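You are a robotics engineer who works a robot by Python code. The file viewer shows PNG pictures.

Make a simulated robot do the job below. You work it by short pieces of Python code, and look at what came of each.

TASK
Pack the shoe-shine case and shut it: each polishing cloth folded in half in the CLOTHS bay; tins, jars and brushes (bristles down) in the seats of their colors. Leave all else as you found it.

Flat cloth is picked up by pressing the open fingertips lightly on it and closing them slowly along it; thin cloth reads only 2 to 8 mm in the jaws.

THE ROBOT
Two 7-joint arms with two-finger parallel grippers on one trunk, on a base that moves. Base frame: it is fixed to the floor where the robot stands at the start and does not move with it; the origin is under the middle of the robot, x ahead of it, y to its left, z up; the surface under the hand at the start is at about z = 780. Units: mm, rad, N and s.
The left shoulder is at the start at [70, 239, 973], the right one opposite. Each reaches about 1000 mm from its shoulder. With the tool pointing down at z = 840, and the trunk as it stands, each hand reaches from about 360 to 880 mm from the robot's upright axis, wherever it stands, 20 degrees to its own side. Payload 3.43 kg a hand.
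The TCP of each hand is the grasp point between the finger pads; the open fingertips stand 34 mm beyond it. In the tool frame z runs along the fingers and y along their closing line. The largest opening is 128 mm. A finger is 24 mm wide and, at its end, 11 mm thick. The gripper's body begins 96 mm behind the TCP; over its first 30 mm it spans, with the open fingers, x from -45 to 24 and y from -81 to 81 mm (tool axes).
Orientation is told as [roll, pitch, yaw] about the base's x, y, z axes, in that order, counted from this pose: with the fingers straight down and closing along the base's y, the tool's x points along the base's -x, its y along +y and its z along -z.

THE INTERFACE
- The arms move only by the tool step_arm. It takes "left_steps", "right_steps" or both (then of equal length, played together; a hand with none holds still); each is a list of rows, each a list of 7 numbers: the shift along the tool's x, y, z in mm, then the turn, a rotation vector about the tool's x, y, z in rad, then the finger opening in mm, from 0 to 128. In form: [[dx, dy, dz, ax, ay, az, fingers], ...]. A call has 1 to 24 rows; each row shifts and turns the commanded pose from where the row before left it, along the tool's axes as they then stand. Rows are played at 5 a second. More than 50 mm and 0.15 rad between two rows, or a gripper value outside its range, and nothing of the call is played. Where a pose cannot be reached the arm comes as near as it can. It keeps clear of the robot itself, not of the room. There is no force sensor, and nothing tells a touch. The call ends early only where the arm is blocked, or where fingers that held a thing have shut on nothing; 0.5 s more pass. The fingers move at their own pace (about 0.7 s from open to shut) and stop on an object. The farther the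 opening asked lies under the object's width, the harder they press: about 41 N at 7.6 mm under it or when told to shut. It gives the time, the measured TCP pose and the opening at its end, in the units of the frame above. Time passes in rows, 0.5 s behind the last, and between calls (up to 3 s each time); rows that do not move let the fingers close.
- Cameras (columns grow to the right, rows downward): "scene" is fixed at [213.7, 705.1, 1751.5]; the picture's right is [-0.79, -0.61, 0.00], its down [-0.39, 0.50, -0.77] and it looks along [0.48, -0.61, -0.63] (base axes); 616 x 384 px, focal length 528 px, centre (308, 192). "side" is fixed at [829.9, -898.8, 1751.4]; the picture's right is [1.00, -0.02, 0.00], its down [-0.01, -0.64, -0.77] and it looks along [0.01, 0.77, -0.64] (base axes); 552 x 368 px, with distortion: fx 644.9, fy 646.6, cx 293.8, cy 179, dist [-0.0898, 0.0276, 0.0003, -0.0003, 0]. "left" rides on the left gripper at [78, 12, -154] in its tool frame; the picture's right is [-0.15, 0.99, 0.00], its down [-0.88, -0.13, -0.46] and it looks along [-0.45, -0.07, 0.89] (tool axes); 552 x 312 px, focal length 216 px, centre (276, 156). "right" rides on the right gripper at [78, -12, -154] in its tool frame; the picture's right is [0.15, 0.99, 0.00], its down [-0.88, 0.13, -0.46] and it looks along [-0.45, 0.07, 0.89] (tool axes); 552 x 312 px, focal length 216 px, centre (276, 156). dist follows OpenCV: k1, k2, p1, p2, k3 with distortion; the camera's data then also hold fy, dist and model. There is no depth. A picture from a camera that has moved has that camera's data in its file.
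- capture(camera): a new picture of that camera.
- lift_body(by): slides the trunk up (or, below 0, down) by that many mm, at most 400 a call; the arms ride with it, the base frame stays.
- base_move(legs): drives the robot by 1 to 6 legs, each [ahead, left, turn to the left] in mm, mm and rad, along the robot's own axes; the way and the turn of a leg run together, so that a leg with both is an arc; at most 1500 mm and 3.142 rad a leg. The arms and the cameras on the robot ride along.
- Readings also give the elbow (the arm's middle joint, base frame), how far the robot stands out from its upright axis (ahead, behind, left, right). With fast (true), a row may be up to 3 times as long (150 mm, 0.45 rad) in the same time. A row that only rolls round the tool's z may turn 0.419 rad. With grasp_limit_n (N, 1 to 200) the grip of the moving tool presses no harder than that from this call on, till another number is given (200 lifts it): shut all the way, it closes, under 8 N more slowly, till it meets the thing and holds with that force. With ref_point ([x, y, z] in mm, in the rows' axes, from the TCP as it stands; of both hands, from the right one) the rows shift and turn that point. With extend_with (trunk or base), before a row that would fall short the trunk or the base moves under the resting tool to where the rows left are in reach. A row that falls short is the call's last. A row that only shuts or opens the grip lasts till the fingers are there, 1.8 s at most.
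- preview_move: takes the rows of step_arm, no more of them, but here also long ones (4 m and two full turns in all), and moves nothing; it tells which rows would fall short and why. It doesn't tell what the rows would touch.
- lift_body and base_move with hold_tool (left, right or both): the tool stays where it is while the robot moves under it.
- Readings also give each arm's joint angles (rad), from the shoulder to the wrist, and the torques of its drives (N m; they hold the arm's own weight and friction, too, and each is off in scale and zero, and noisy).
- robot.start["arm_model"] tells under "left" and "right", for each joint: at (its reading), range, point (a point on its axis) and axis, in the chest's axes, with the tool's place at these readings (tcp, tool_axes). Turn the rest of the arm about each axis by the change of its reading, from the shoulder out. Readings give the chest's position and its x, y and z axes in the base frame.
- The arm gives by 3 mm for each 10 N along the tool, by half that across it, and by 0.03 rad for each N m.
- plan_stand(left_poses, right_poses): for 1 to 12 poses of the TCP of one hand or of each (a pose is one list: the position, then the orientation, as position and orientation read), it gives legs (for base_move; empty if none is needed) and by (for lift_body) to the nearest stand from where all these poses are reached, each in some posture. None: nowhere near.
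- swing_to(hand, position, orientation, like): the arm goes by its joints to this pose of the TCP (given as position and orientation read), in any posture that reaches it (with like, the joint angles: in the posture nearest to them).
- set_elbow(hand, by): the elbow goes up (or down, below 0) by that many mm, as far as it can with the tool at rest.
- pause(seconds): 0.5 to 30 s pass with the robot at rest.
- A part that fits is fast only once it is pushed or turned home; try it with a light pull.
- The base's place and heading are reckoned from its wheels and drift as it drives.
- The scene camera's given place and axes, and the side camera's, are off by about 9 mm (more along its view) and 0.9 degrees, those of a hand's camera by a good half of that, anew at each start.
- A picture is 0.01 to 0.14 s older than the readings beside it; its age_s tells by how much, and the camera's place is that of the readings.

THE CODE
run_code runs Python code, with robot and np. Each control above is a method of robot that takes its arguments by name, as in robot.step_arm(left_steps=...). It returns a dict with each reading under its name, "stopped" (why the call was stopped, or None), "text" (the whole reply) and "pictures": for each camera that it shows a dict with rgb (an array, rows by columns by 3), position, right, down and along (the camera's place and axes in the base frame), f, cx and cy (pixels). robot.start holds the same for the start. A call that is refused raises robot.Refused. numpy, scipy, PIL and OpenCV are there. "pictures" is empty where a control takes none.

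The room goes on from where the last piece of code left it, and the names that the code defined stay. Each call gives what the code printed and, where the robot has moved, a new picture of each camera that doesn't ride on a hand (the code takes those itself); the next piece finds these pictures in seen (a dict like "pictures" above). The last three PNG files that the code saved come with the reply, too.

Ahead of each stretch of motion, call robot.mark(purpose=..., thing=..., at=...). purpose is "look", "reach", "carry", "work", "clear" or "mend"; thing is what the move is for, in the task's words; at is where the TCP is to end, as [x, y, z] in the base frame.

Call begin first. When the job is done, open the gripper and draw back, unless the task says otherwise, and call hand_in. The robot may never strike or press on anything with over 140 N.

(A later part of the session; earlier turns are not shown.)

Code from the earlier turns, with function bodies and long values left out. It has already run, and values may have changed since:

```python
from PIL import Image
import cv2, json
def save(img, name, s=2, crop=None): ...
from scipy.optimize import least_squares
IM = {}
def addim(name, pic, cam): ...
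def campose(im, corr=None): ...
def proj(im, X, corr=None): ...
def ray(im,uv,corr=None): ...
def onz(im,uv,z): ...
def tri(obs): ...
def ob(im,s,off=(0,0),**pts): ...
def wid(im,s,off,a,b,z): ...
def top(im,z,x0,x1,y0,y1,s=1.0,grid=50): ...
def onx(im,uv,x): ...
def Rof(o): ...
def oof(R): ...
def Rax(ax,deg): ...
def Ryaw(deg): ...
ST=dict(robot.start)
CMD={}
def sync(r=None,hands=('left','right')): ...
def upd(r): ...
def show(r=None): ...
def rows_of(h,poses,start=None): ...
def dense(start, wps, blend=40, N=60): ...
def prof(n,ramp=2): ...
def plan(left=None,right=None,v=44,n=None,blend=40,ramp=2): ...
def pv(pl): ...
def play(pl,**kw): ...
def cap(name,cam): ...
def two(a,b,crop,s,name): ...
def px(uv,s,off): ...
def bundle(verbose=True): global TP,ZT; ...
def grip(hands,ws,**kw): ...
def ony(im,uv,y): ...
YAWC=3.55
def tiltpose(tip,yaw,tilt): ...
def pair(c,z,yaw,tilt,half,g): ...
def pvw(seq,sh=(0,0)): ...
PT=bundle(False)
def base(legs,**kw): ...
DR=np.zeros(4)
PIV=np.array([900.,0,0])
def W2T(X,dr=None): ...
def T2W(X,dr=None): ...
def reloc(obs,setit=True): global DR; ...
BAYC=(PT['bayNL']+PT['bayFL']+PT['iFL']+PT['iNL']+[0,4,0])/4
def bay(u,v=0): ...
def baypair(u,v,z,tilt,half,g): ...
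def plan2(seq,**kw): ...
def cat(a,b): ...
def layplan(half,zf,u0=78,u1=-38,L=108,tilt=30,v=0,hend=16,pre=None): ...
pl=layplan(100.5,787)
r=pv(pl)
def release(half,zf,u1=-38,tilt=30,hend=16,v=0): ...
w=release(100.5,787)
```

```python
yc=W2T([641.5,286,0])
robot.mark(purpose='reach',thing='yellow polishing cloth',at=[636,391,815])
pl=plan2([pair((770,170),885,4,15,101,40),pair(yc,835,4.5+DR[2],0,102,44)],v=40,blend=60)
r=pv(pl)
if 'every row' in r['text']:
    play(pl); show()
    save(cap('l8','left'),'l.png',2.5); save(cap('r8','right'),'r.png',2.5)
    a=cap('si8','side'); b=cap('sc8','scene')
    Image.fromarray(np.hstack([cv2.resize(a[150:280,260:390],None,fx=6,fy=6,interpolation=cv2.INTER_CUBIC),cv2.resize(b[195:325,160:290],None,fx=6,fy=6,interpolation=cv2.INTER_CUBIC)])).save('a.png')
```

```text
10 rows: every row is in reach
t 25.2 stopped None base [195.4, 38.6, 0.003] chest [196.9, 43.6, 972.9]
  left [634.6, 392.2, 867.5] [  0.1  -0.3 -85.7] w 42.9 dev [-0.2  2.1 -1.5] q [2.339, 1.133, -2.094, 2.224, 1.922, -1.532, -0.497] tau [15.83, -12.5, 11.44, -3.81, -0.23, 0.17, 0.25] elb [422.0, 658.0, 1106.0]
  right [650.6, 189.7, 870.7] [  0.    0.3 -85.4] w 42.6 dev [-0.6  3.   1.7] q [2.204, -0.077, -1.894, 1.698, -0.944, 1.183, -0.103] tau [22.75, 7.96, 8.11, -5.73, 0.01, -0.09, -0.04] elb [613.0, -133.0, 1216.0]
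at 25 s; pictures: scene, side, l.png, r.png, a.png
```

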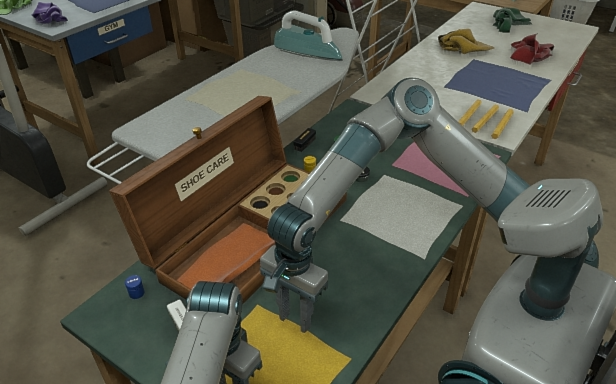

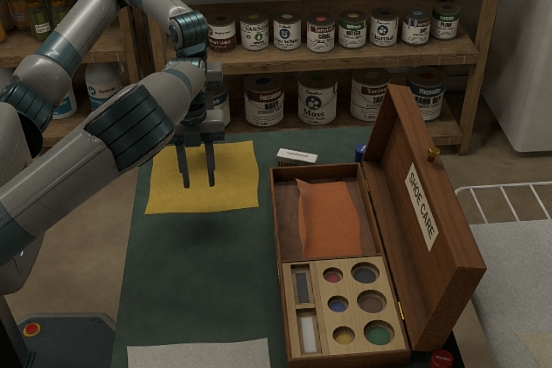

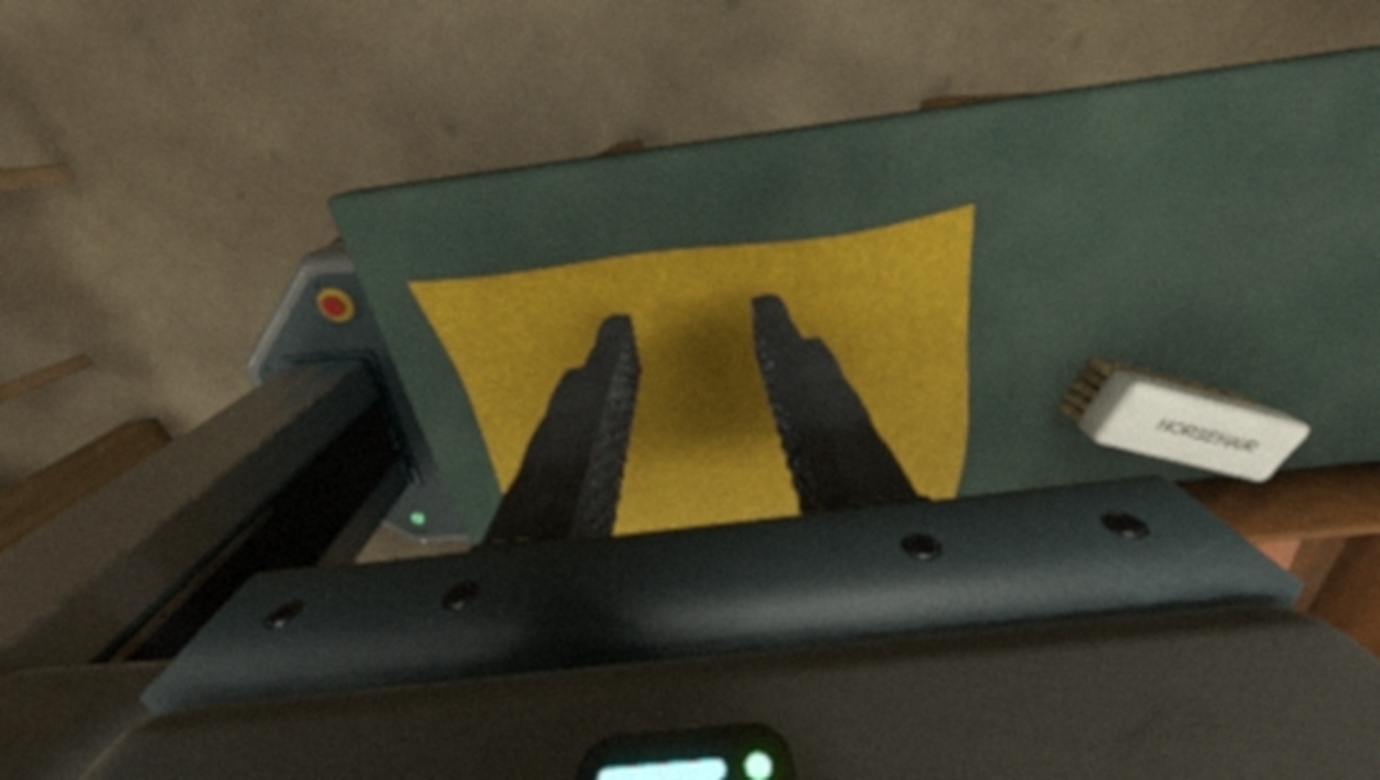

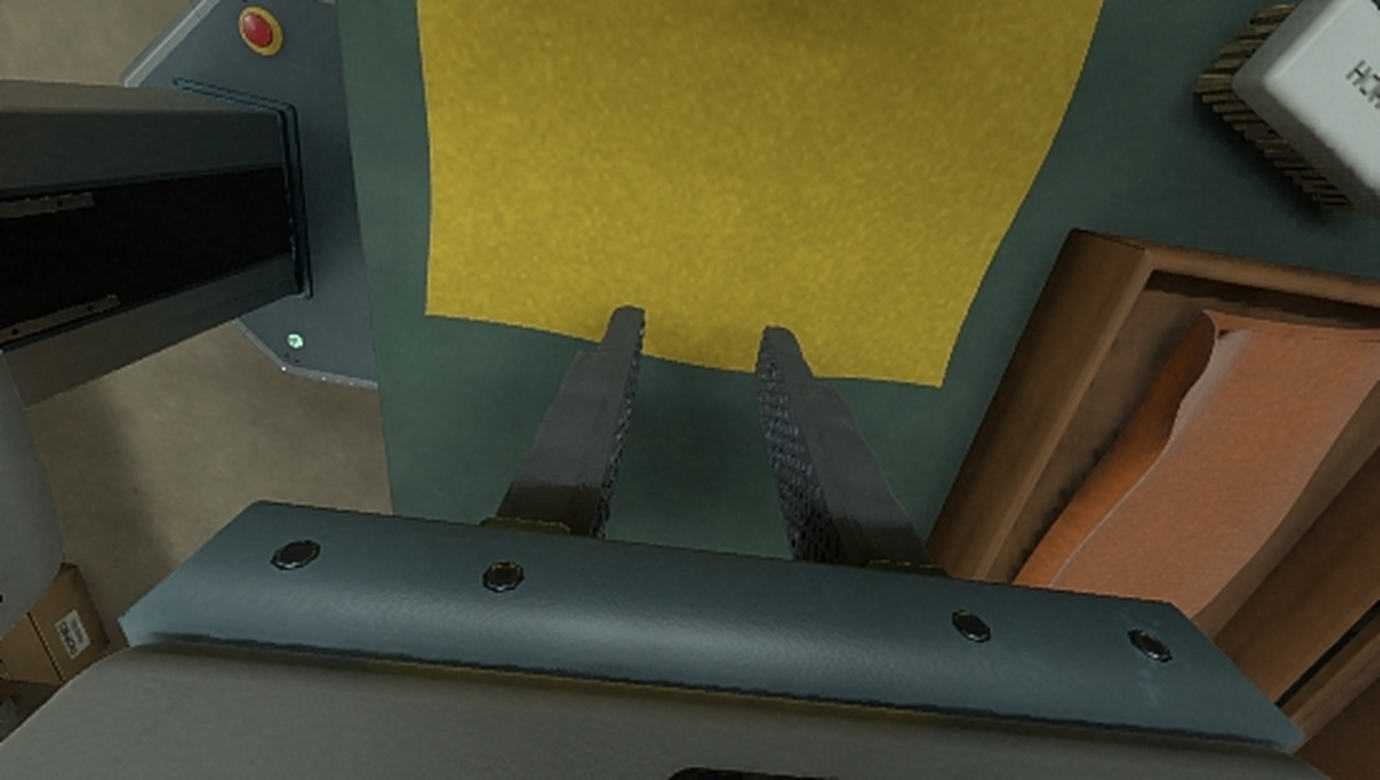

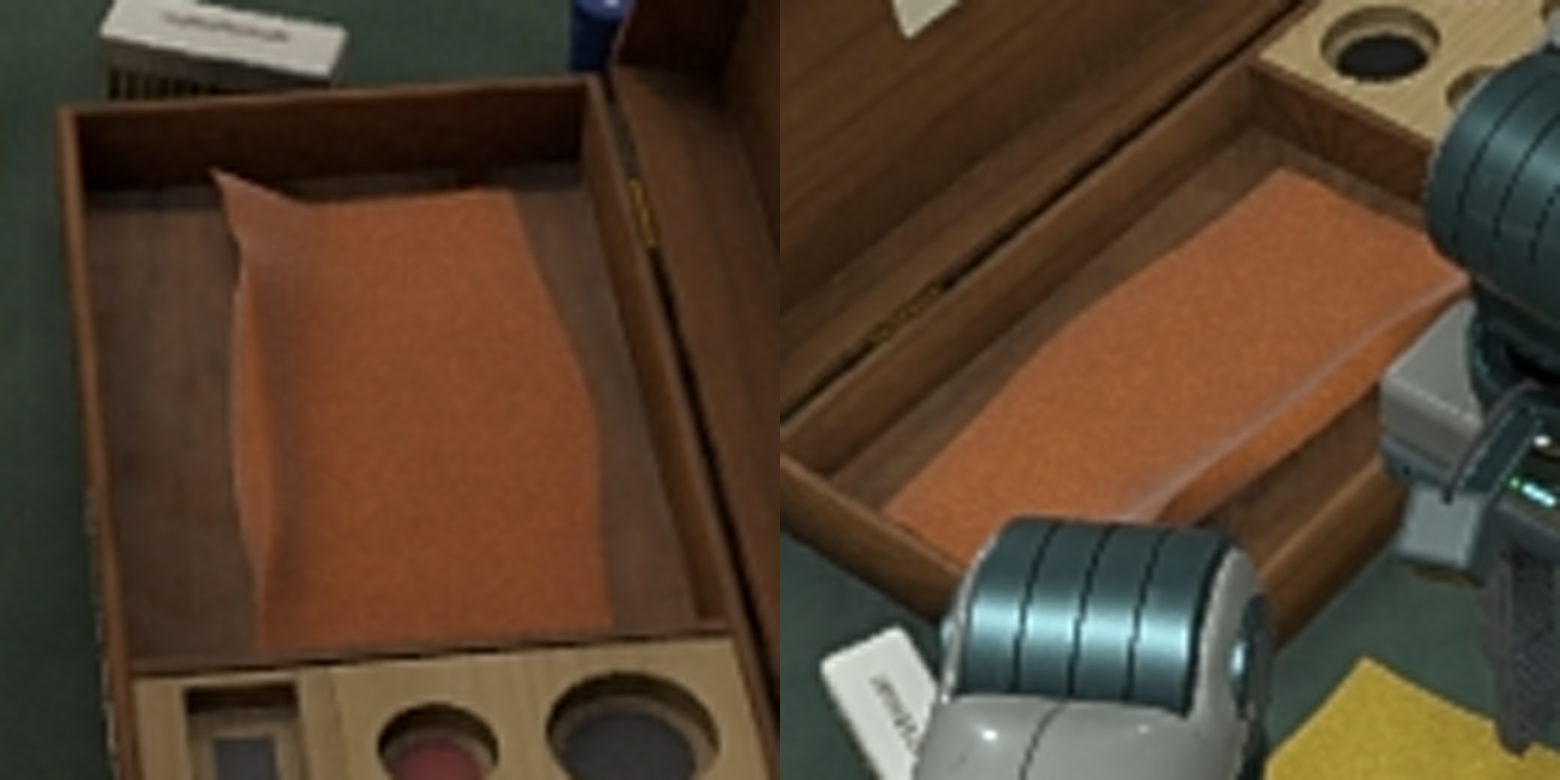

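```python
def toW(name,dr=None):
    dr=DR if dr is None else dr
    d=dict(IM[name]); Rz=Rax([0,0,1],dr[2]+1e-12)
    d['position']=T2W(d['position'],dr)
    for k in('right','down','along'): d[k]=Rz.T@d[k]
    IM[name+'w']=d; return name+'w'
for n in ['l5','r5','l6','r6','l7','r7','l8','r8']: toW(n)
def uvz(X): 
    q=(np.array(X)-BAYC)@Rax([0,0,1],YAWC); return q
print('kink',uvz(tri([('si8',px((212,168),6,(260,150))),('r8w',np.array((1205,311))/2.5),('l7w',np.array((670,238))/2.5)])))
print('edge corner L',uvz(tri([('si8',px((512,191),6,(260,150))),('sc8',px((884-780,513),6,(160,195))),('l7w',np.array((836,192))/2.5)])))
print('edge corner R',uvz(tri([('sc8',px((1283-780,168),6,(160,195))),('r7w',np.array((832,328))/2.5)])))
print('fold R',uvz(onz('r7w',np.array((673,348))/2.5,790)),uvz(onz('si8',px((258,645),6,(260,150)),790)))
# ridge height: intersect the rays of side-view ridge points with the scene-view ridge line
def plane_of(im,a,b):
    p,d1=ray(im,a); _,d2=ray(im,b); return p,np.cross(d1,d2)
def hit(im,uv,pl_):
    p,d=ray(im,uv); return p+d*((pl_[0]-p)@pl_[1])/(d@pl_[1])
plr=plane_of('sc8',px((1200-780,470),6,(160,195)),px((1420-780,310),6,(160,195)))
for uv in [(262,380),(274,480),(273,550)]: print('ridge',uvz(hit('si8',px(uv,6,(260,150)),plr)))
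plr=plane_of('sc8',px((1200-780,515),6,(160,195)),px((1400-780,368),6,(160,195)))
for uv in [(231,380),(234,480)]: print('bottom',uvz(hit('si8',px(uv,6,(260,150)),plr)))
Y={k:onz(im,np.array(uv)/2.5,781.5) for k,(im,uv) in dict(NL=('l8',(408,282)),FL=('l8',(974,204)),NR=('r8',(425,314)),FR=('r8',(942,387))).items()}
print(Y,(Y['NL']+Y['FL'])/2,(Y['NR']+Y['FR'])/2)
save(IM['r8']['rgb'],'a.png',8,(390,100,552,250))
```

```text
kink [-47.6 128.6 805.6]
edge corner L [ 66.6 126.  788.1]
edge corner R [  67.2 -121.9  788.4]
fold R [ -39.9 -125.5  790. ] [ -53.3 -102.9  790. ]
ridge [-40.9   9.4 806.8]
ridge [-40.9 -33.8 799.2]
ridge [-44.6 -66.9 798.2]
bottom [-51.   20.  797.9]
bottom [-54.3 -27.  793.8]
{'NL': array([505.2, 404.3, 781.5]), 'FL': array([757.2, 422.7, 781.5]), 'NR': array([525.9, 155. , 781.5]), 'FR': array([779.6, 173.1, 781.5])} [631.2 413.5 781.5] [652.7 164.1 781.5]
at 25 s; pictures: a.png
```

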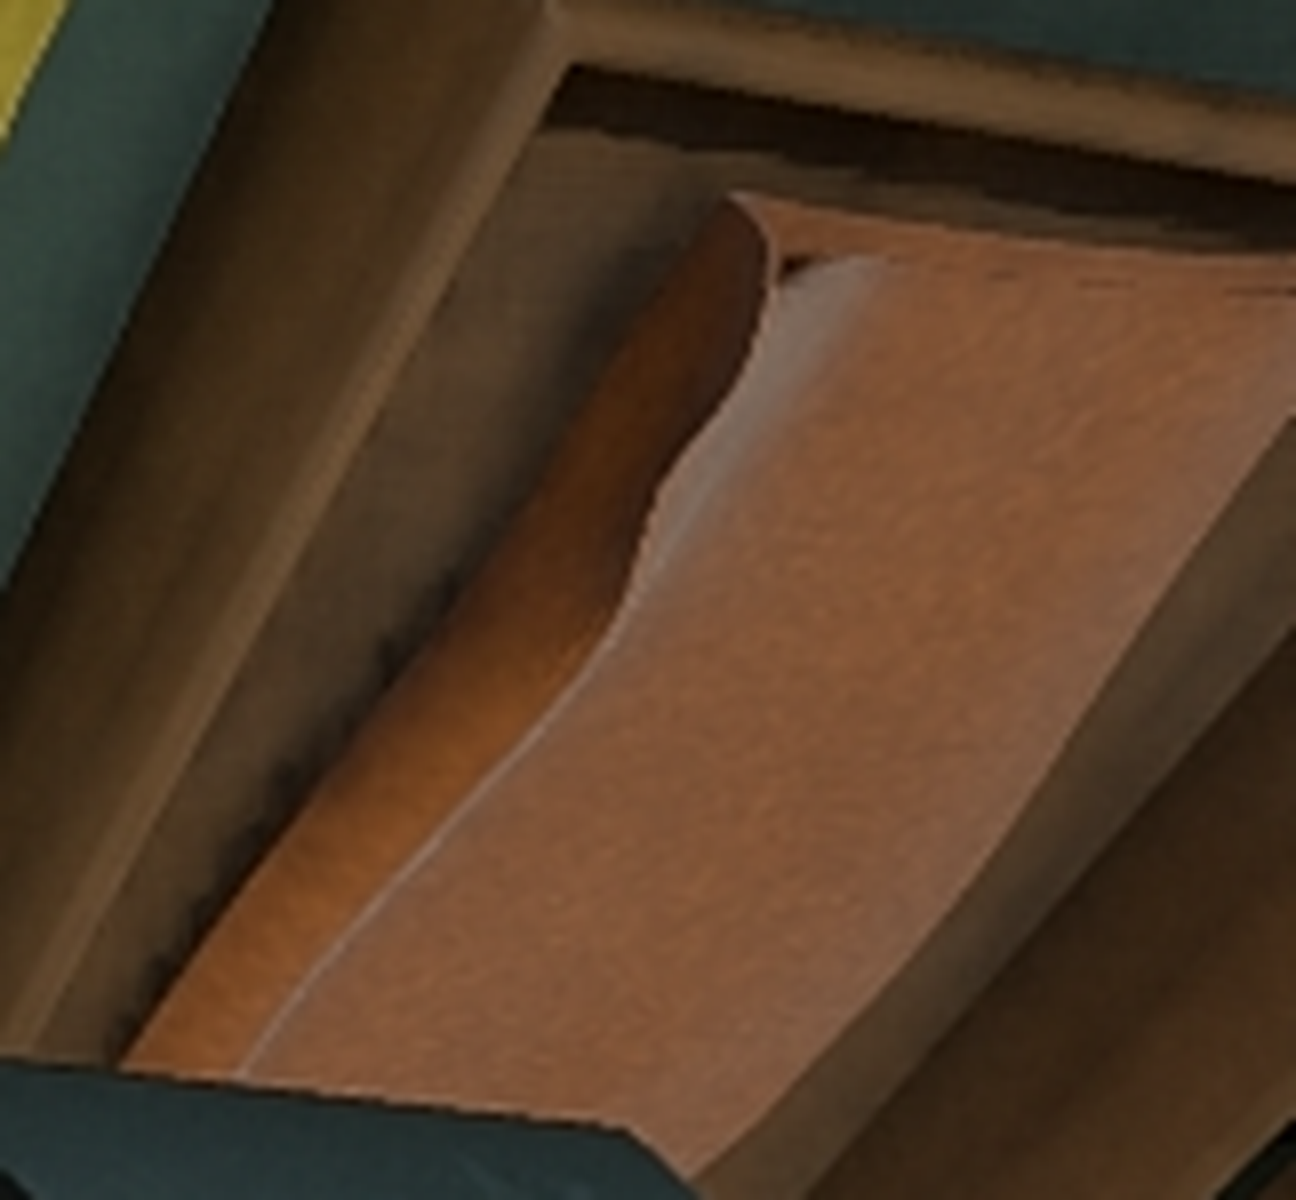

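```python
def devs(): return {h:np.array(ST[h+'_position'])-CMD[h][0] for h in('left','right')}
def comp(seq,dv): return [tuple((s[i][0]-dv[h],s[i][1],s[i][2]) for i,h in enumerate(('left','right'))) for s in seq]
def pinch(c,yaw,half=102):
    dv=devs()
    play(plan2(comp([pair(c,780.0,yaw,0,half,44)],dv),v=20,ramp=2))
    print('press',{h:(np.array(ST[h+'_position'])-CMD[h][0]-dv[h]).round(1).tolist() for h in dv},[ST[h+'_position'] for h in dv])
    pr=[(np.array(ST[h+'_position'])-CMD[h][0]-dv[h])[2] for h in dv]
    if min(pr)<0.7 or max(pr)>4: print('press off'); return None
    grip(['left','right'],[38,32,26,20,14,7,0]); show()
    return dv
dv=pinch((643.4,287.5),4.9)
save(cap('l9','left'),'l.png',2); save(cap('r9','right'),'r.png',2)
```

```text
press {'left': [-0.1, 0.2, 1.7], 'right': [-0.0, -0.3, 1.6]} [[634.6, 389.3, 815.7], [652.1, 185.6, 815.6]]
t 28.4 stopped None base [195.5, 38.6, 0.003] chest [196.8, 43.2, 972.9]
  left [635.7, 388.8, 816.2] [  0.2  -0.4 -85.1] w 2.2 dev [0.8 1.8 0.7] q [2.234, 1.143, -2.122, 2.267, 1.808, -1.449, -0.452] tau [14.95, -10.32, 8.01, -1.57, 0.52, -0.66, 0.17] elb [432.0, 660.0, 1085.0]
  right [652.7, 185.9, 815.7] [  0.1   0.2 -85.6] w 2.6 dev [-0.   3.   3.4] q [2.149, -0.099, -1.969, 1.742, -1.018, 1.086, -0.059] tau [22.11, 5.68, 6.12, -2.89, 0.42, 0.17, 0.06] elb [626.0, -124.0, 1194.0]
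at 28 s; pictures: scene, side, l.png, r.png
```

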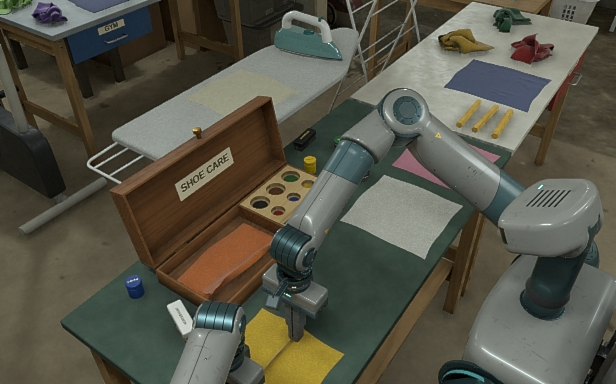

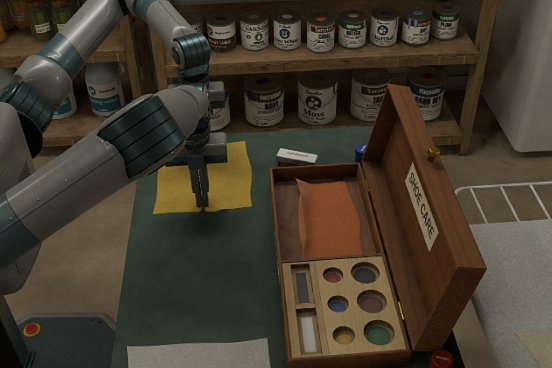

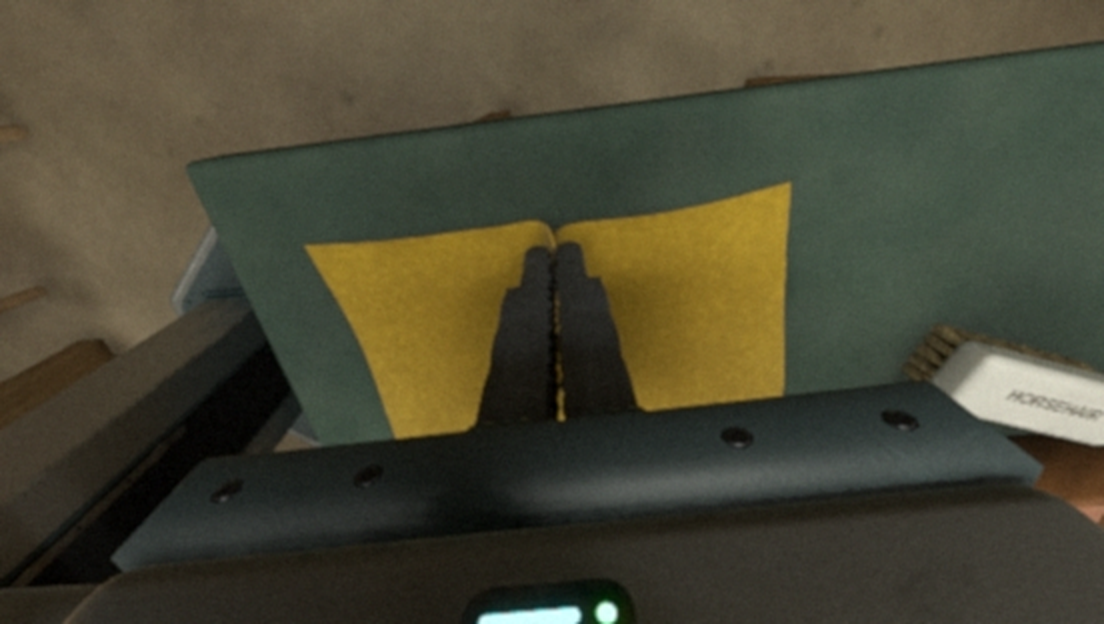

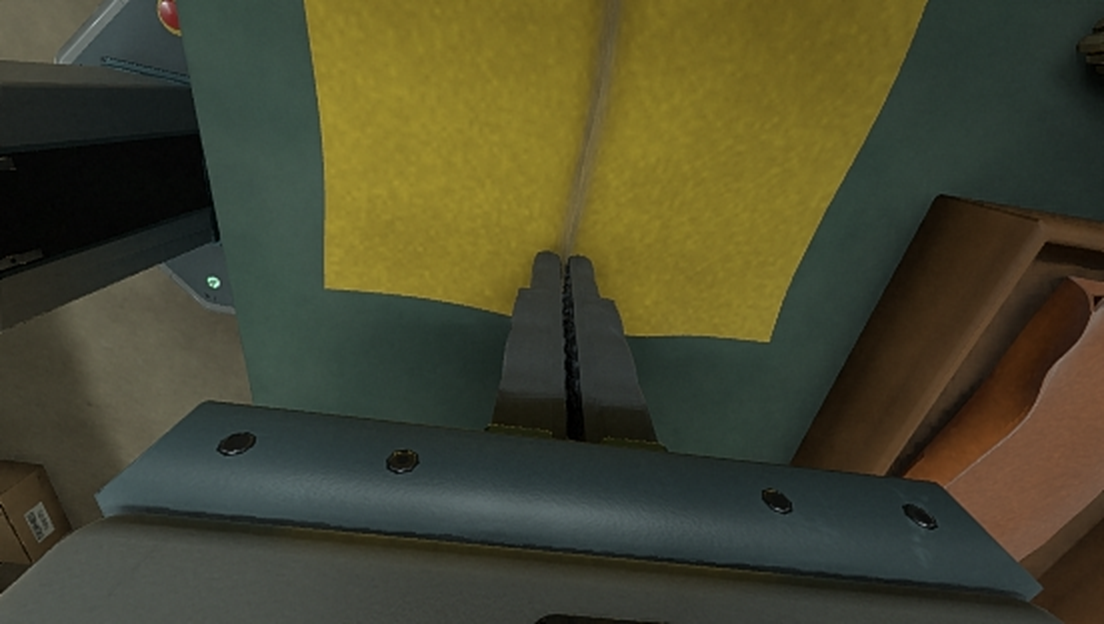

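```python
robot.mark(purpose='carry',thing='yellow polishing cloth',at=[840,212,845])
seq=comp([pair((643.4,287.5),900,4.9,0,101.3,0)],dv)+[pair((720,235),962,4.5,4,101,0),baypair(30,-2,950,16,101,0)]
pl=plan2(seq,v=36,blend=45)
r=pv(pl)
if 'every row' in r['text']:
    play(pl); show()
    save(cap('l10','left'),'l.png',2); save(cap('r10','right'),'r.png',2)
    save(cap('si10','side'),'a.png',5,(200,100,420,300))
```

```text
16 rows: every row is in reach
t 32.2 stopped None base [195.4, 38.6, 0.003] chest [198.3, 42.0, 972.7]
  left [930.5, 217.3, 983.1] [ 16.    0.  -86.6] w 2.2 dev [-0.6  1.3  0.4] q [2.157, 0.428, -1.951, 1.318, 1.894, -1.417, -0.705] tau [28.68, -2.26, 9.78, -4.47, -0.42, 0.3, 0.08] elb [604.0, 432.0, 1186.0]
  right [944.0, 14.8, 983.1] [ 15.7   0.3 -86.6] w 2.2 dev [-0.   0.4  0.4] q [2.129, 0.143, -1.955, 1.101, -1.15, 1.389, -0.756] tau [30.23, 2.83, 7.74, -5.02, -0.28, -0.22, 0.01] elb [634.0, -228.0, 1190.0]
at 33 s; pictures: scene, side, l.png, r.png, a.png
```

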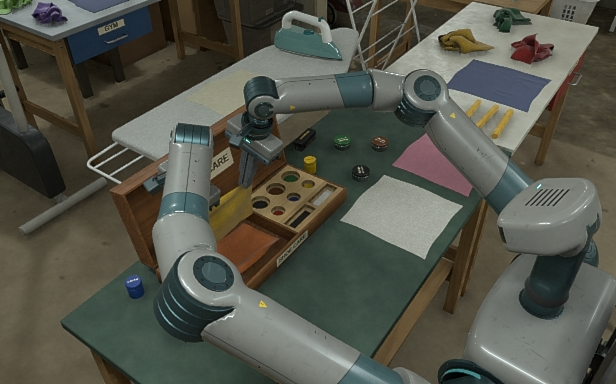

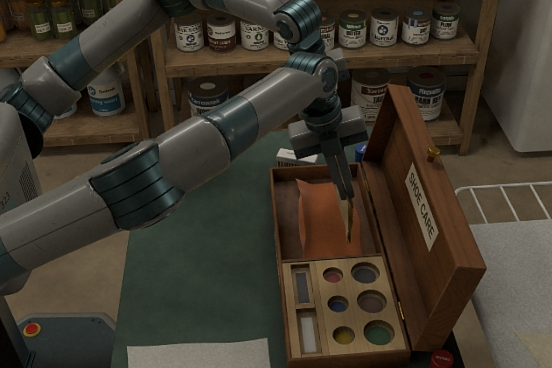

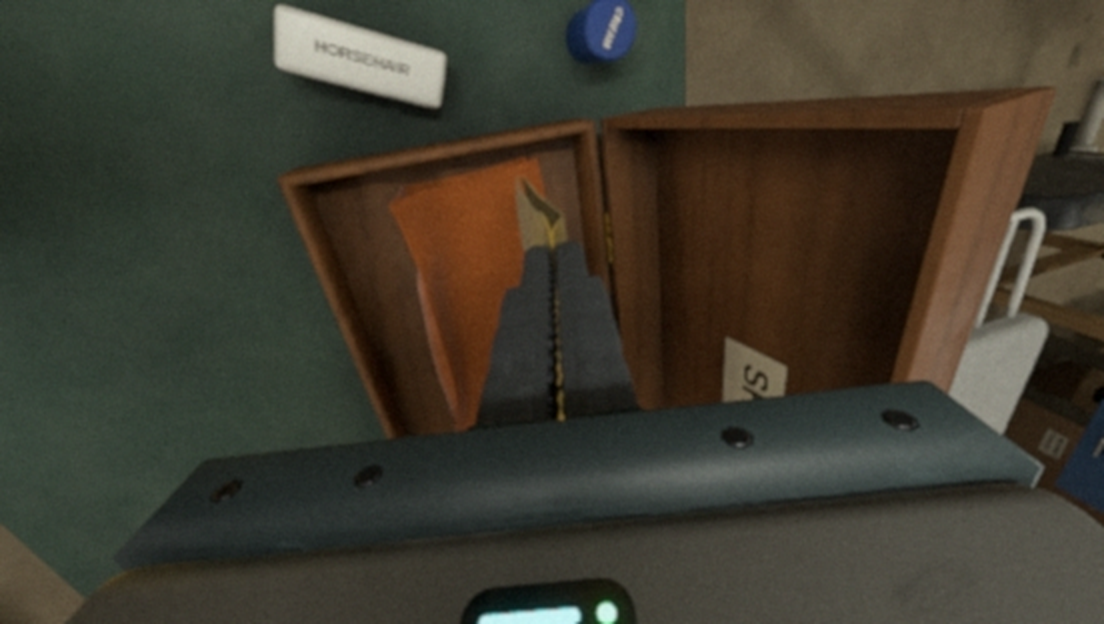

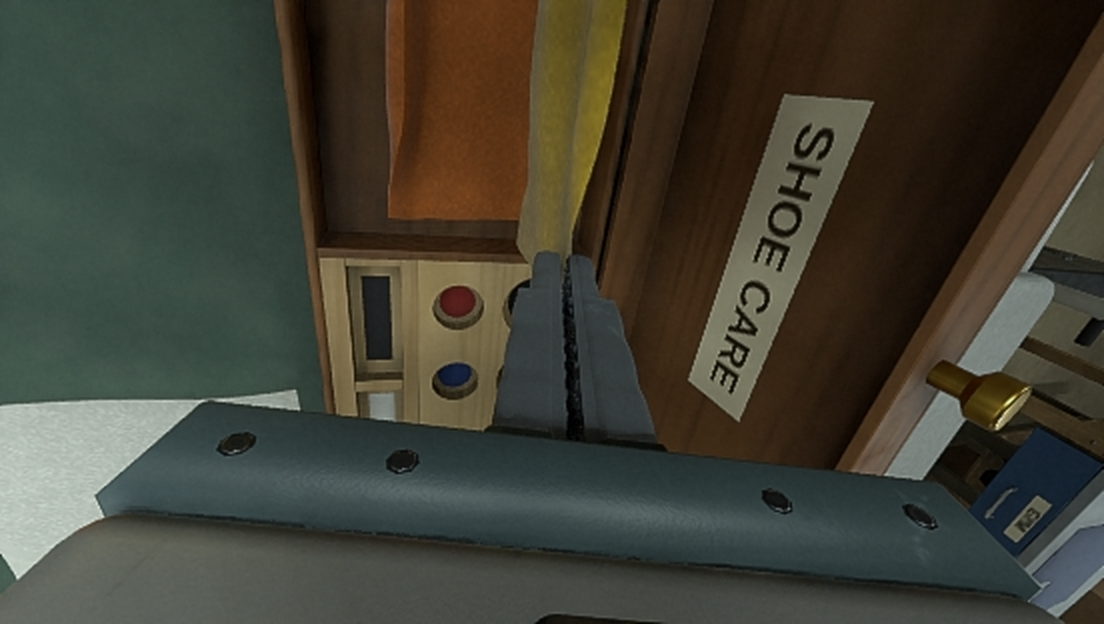

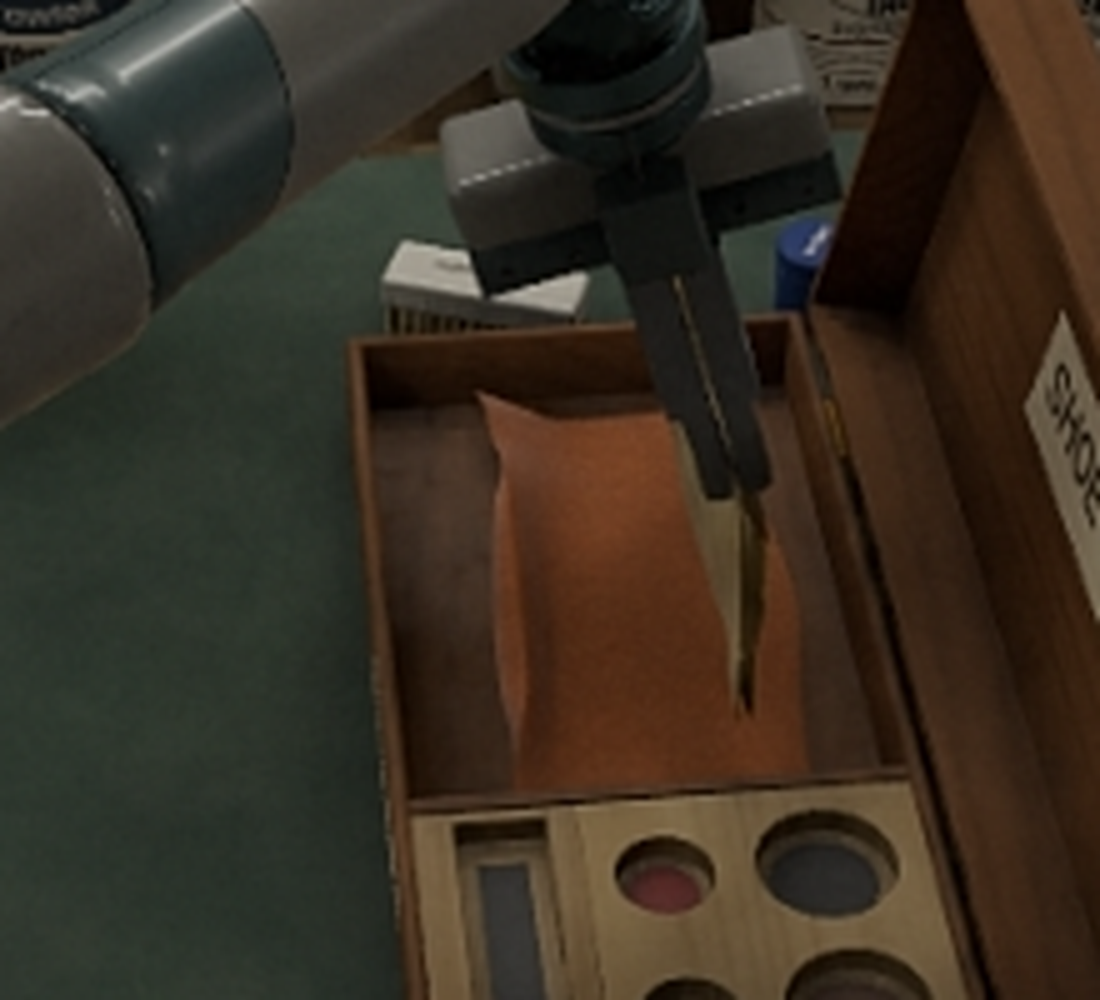

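```python
def lay2(half,zf,u0,u1,tilt,hend,v=-2,L=108,pre=None):
    pl=plan2((pre or [])+[baypair(u0,v,zf+L+8,tilt,half,0)],v=28,blend=25,ramp=1)
    ss=prof(11,1)[0]
    lay=[baypair(u0+(u1-u0)*s,v,zf+hend+(L+8-hend)*(1-s**1.35),tilt,half,0) for s in ss]
    return cat(pl,{'left':[s[0] for s in lay],'right':[s[1] for s in lay]})
pl=lay2(101,790,52,-60,20,24)
r=pv(pl)
if 'every row' in r['text']:
    play(pl); show()
    save(cap('l11','left'),'l.png',2); save(cap('r11','right'),'r.png',2)
    save(cap('si11','side'),'a.png',5,(200,100,420,300))
```

```text
13 rows: every row is in reach
t 36.2 stopped None base [195.4, 38.6, 0.003] chest [198.0, 42.0, 971.9]
  left [838.7, 211.6, 845.7] [ 20.3  -0.2 -86.4] w 2.2 dev [-0.4  1.5 -0.2] q [2.136, 0.567, -2.091, 1.897, 1.609, -1.148, -0.239] tau [25.47, -3.96, 11.54, -4.98, -0.43, 0.22, 0.07] elb [588.0, 489.0, 1160.0]
  right [851.0, 9.8, 846.1] [ 19.9   0.2 -86.6] w 2.2 dev [-1.   1.3  0.2] q [2.149, 0.265, -2.114, 1.733, -1.405, 1.045, -0.257] tau [26.84, 2.84, 8.97, -4.53, -0.15, -0.09, 0.04] elb [627.0, -282.0, 1188.0]
at 36 s; pictures: scene, side, l.png, r.png, a.png
```

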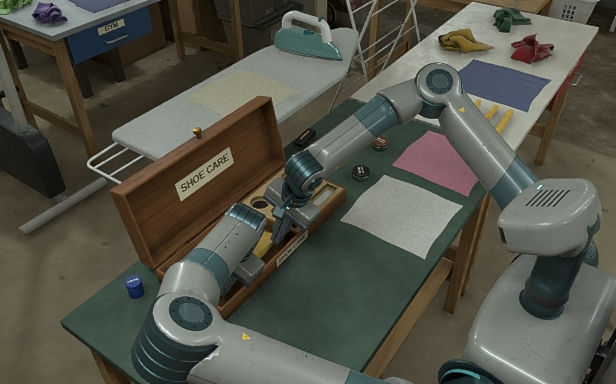

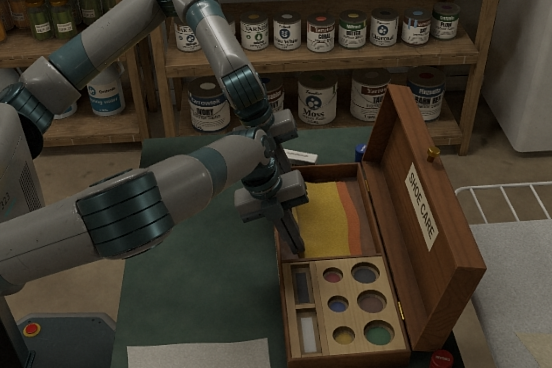

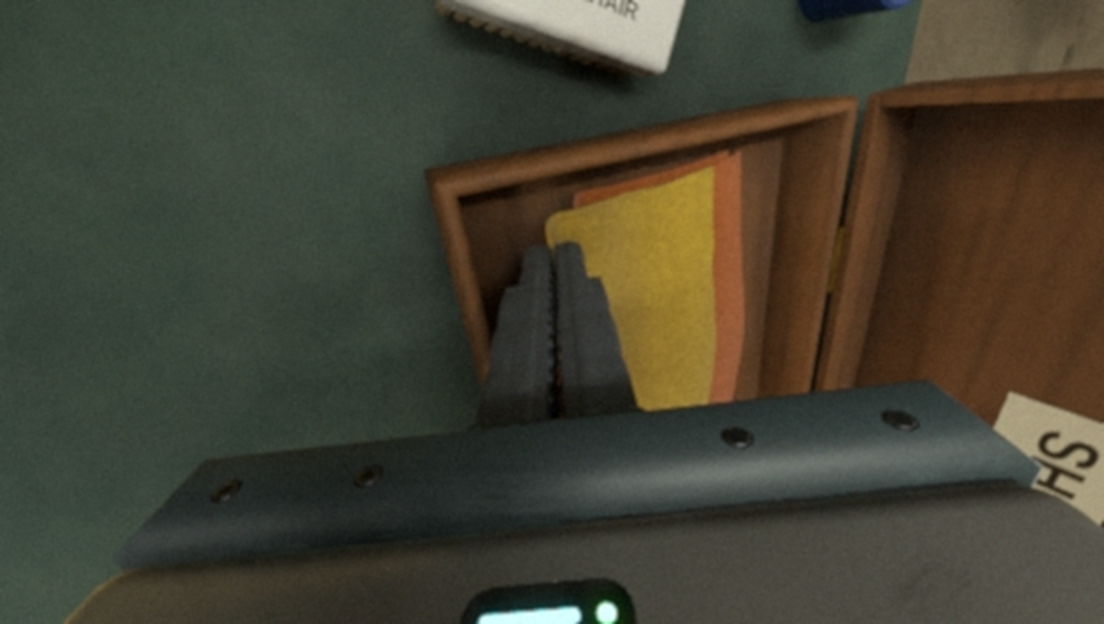

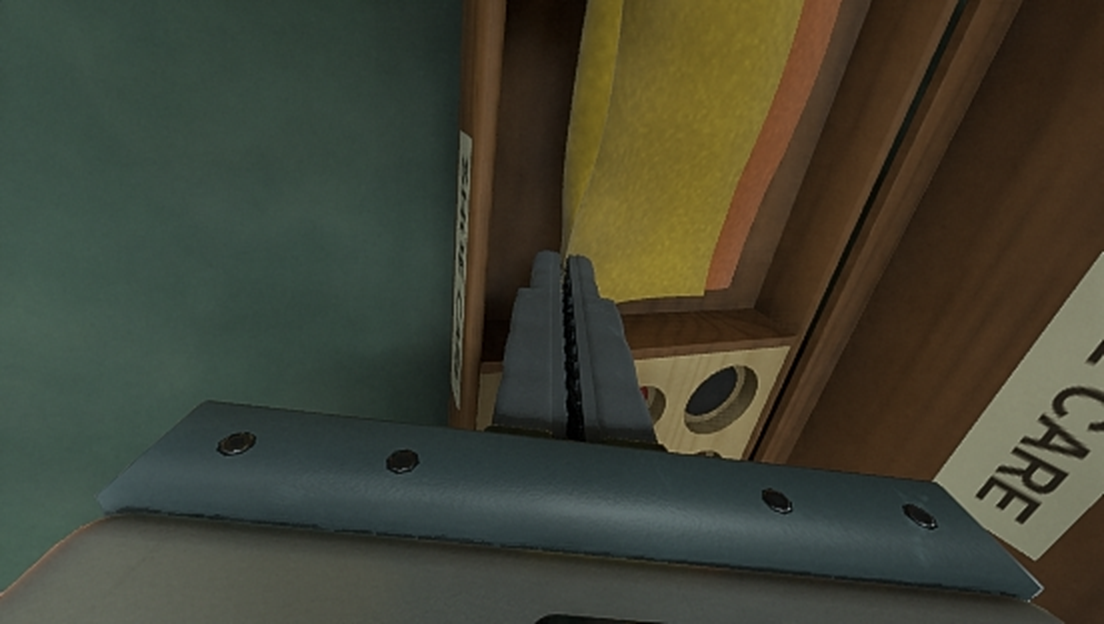

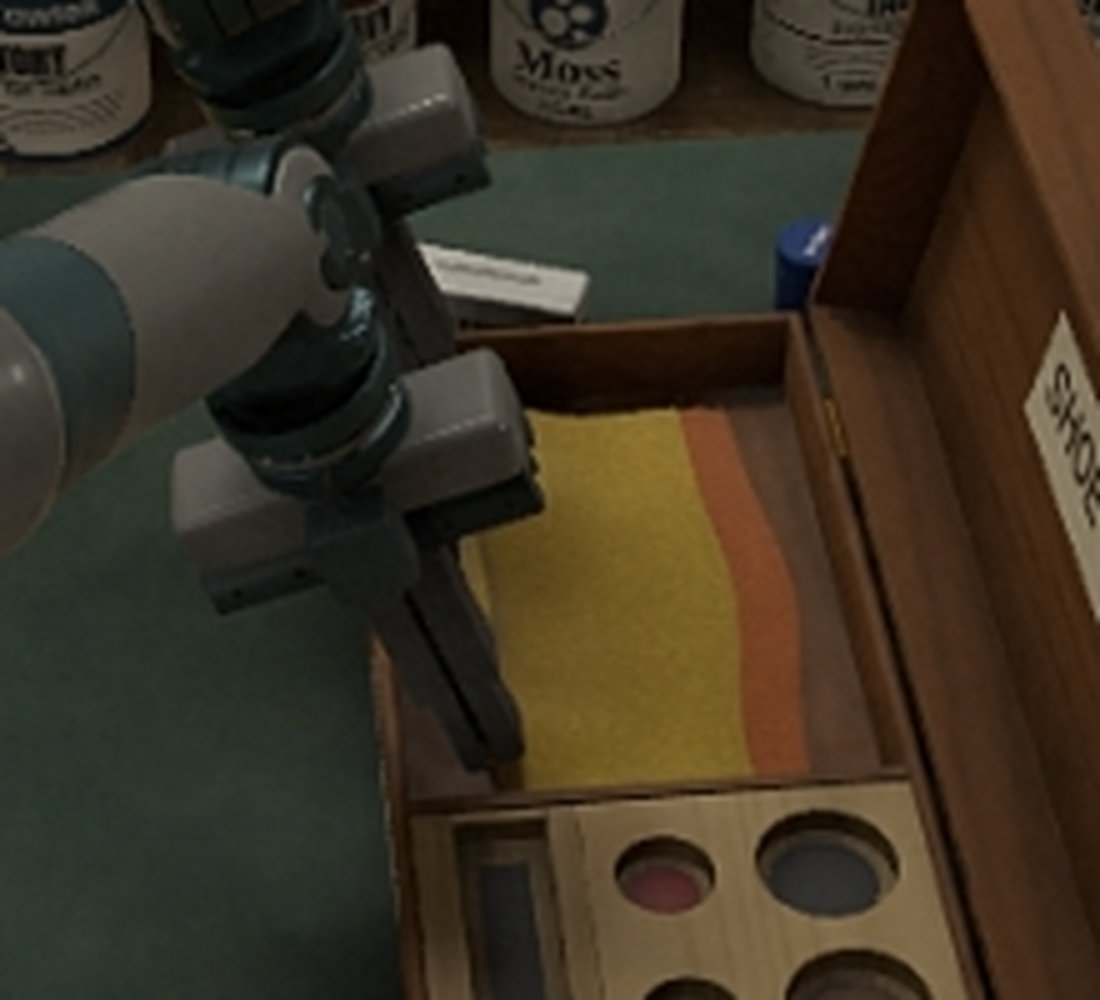

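```python
def letgo(half,zf,u1,tilt,hend,v=-2):
    a=np.radians(tilt)
    op={h:[(CMD[h][0],CMD[h][1],20.)] for h in('left','right')}
    for h in op: CMD[h][2]=20.
    pl=plan2([baypair(u1-45*np.sin(a),v,zf+hend+45*np.cos(a)+4,tilt,half,24)],v=22,ramp=1)
    return play(cat(op,pl))
robot.mark(purpose='clear',thing='yellow polishing cloth',at=[823,210,892])
letgo(101,790,-60,20,24)
wc=W2T([679.4,-313.2,0])
robot.mark(purpose='reach',thing='white polishing cloth',at=[675,-208,815])
pl=plan2([pair((790,20),895,3.6,12,101,34),pair(wc,835,3.5+DR[2],0,102,44)],v=44,blend=60)
r=pv(pl)
if 'every row' in r['text']:
    play(pl); show()
    save(cap('l12','left'),'l.png',2.5); save(cap('r12','right'),'r.png',2.5)
    a=cap('si12','side'); b=cap('sc12','scene')
    Image.fromarray(np.hstack([cv2.resize(a[150:280,260:390],None,fx=6,fy=6,interpolation=cv2.INTER_CUBIC),cv2.resize(b[195:325,160:290],None,fx=6,fy=6,interpolation=cv2.INTER_CUBIC)])).save('a.png')
```

```text
13 rows: every row is in reach
t 42.2 stopped None base [195.4, 38.6, 0.003] chest [197.0, 38.8, 971.9]
  left [675.1, -207.5, 869.7] [  0.4  -0.2 -86.3] w 44.2 dev [-0.5  1.4  0.7] q [2.089, -0.3, -1.808, 1.318, 2.152, -1.346, -0.017] tau [23.68, 8.9, 10.27, -5.42, -0.09, 0.23, 0.04] elb [615.0, 125.0, 1163.0]
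  right [686.0, -410.2, 867.8] [ -0.3   0.4 -86.5] w 44.2 dev [-2.5  2.3 -1.2] q [2.365, 1.222, -2.18, 1.955, -1.279, 1.618, -0.969] tau [15.72, -12.34, 10.03, -2.77, 0.29, -0.05, 0.02] elb [399.0, -591.0, 1082.0]
at 42 s; pictures: scene, side, l.png, r.png, a.png
```

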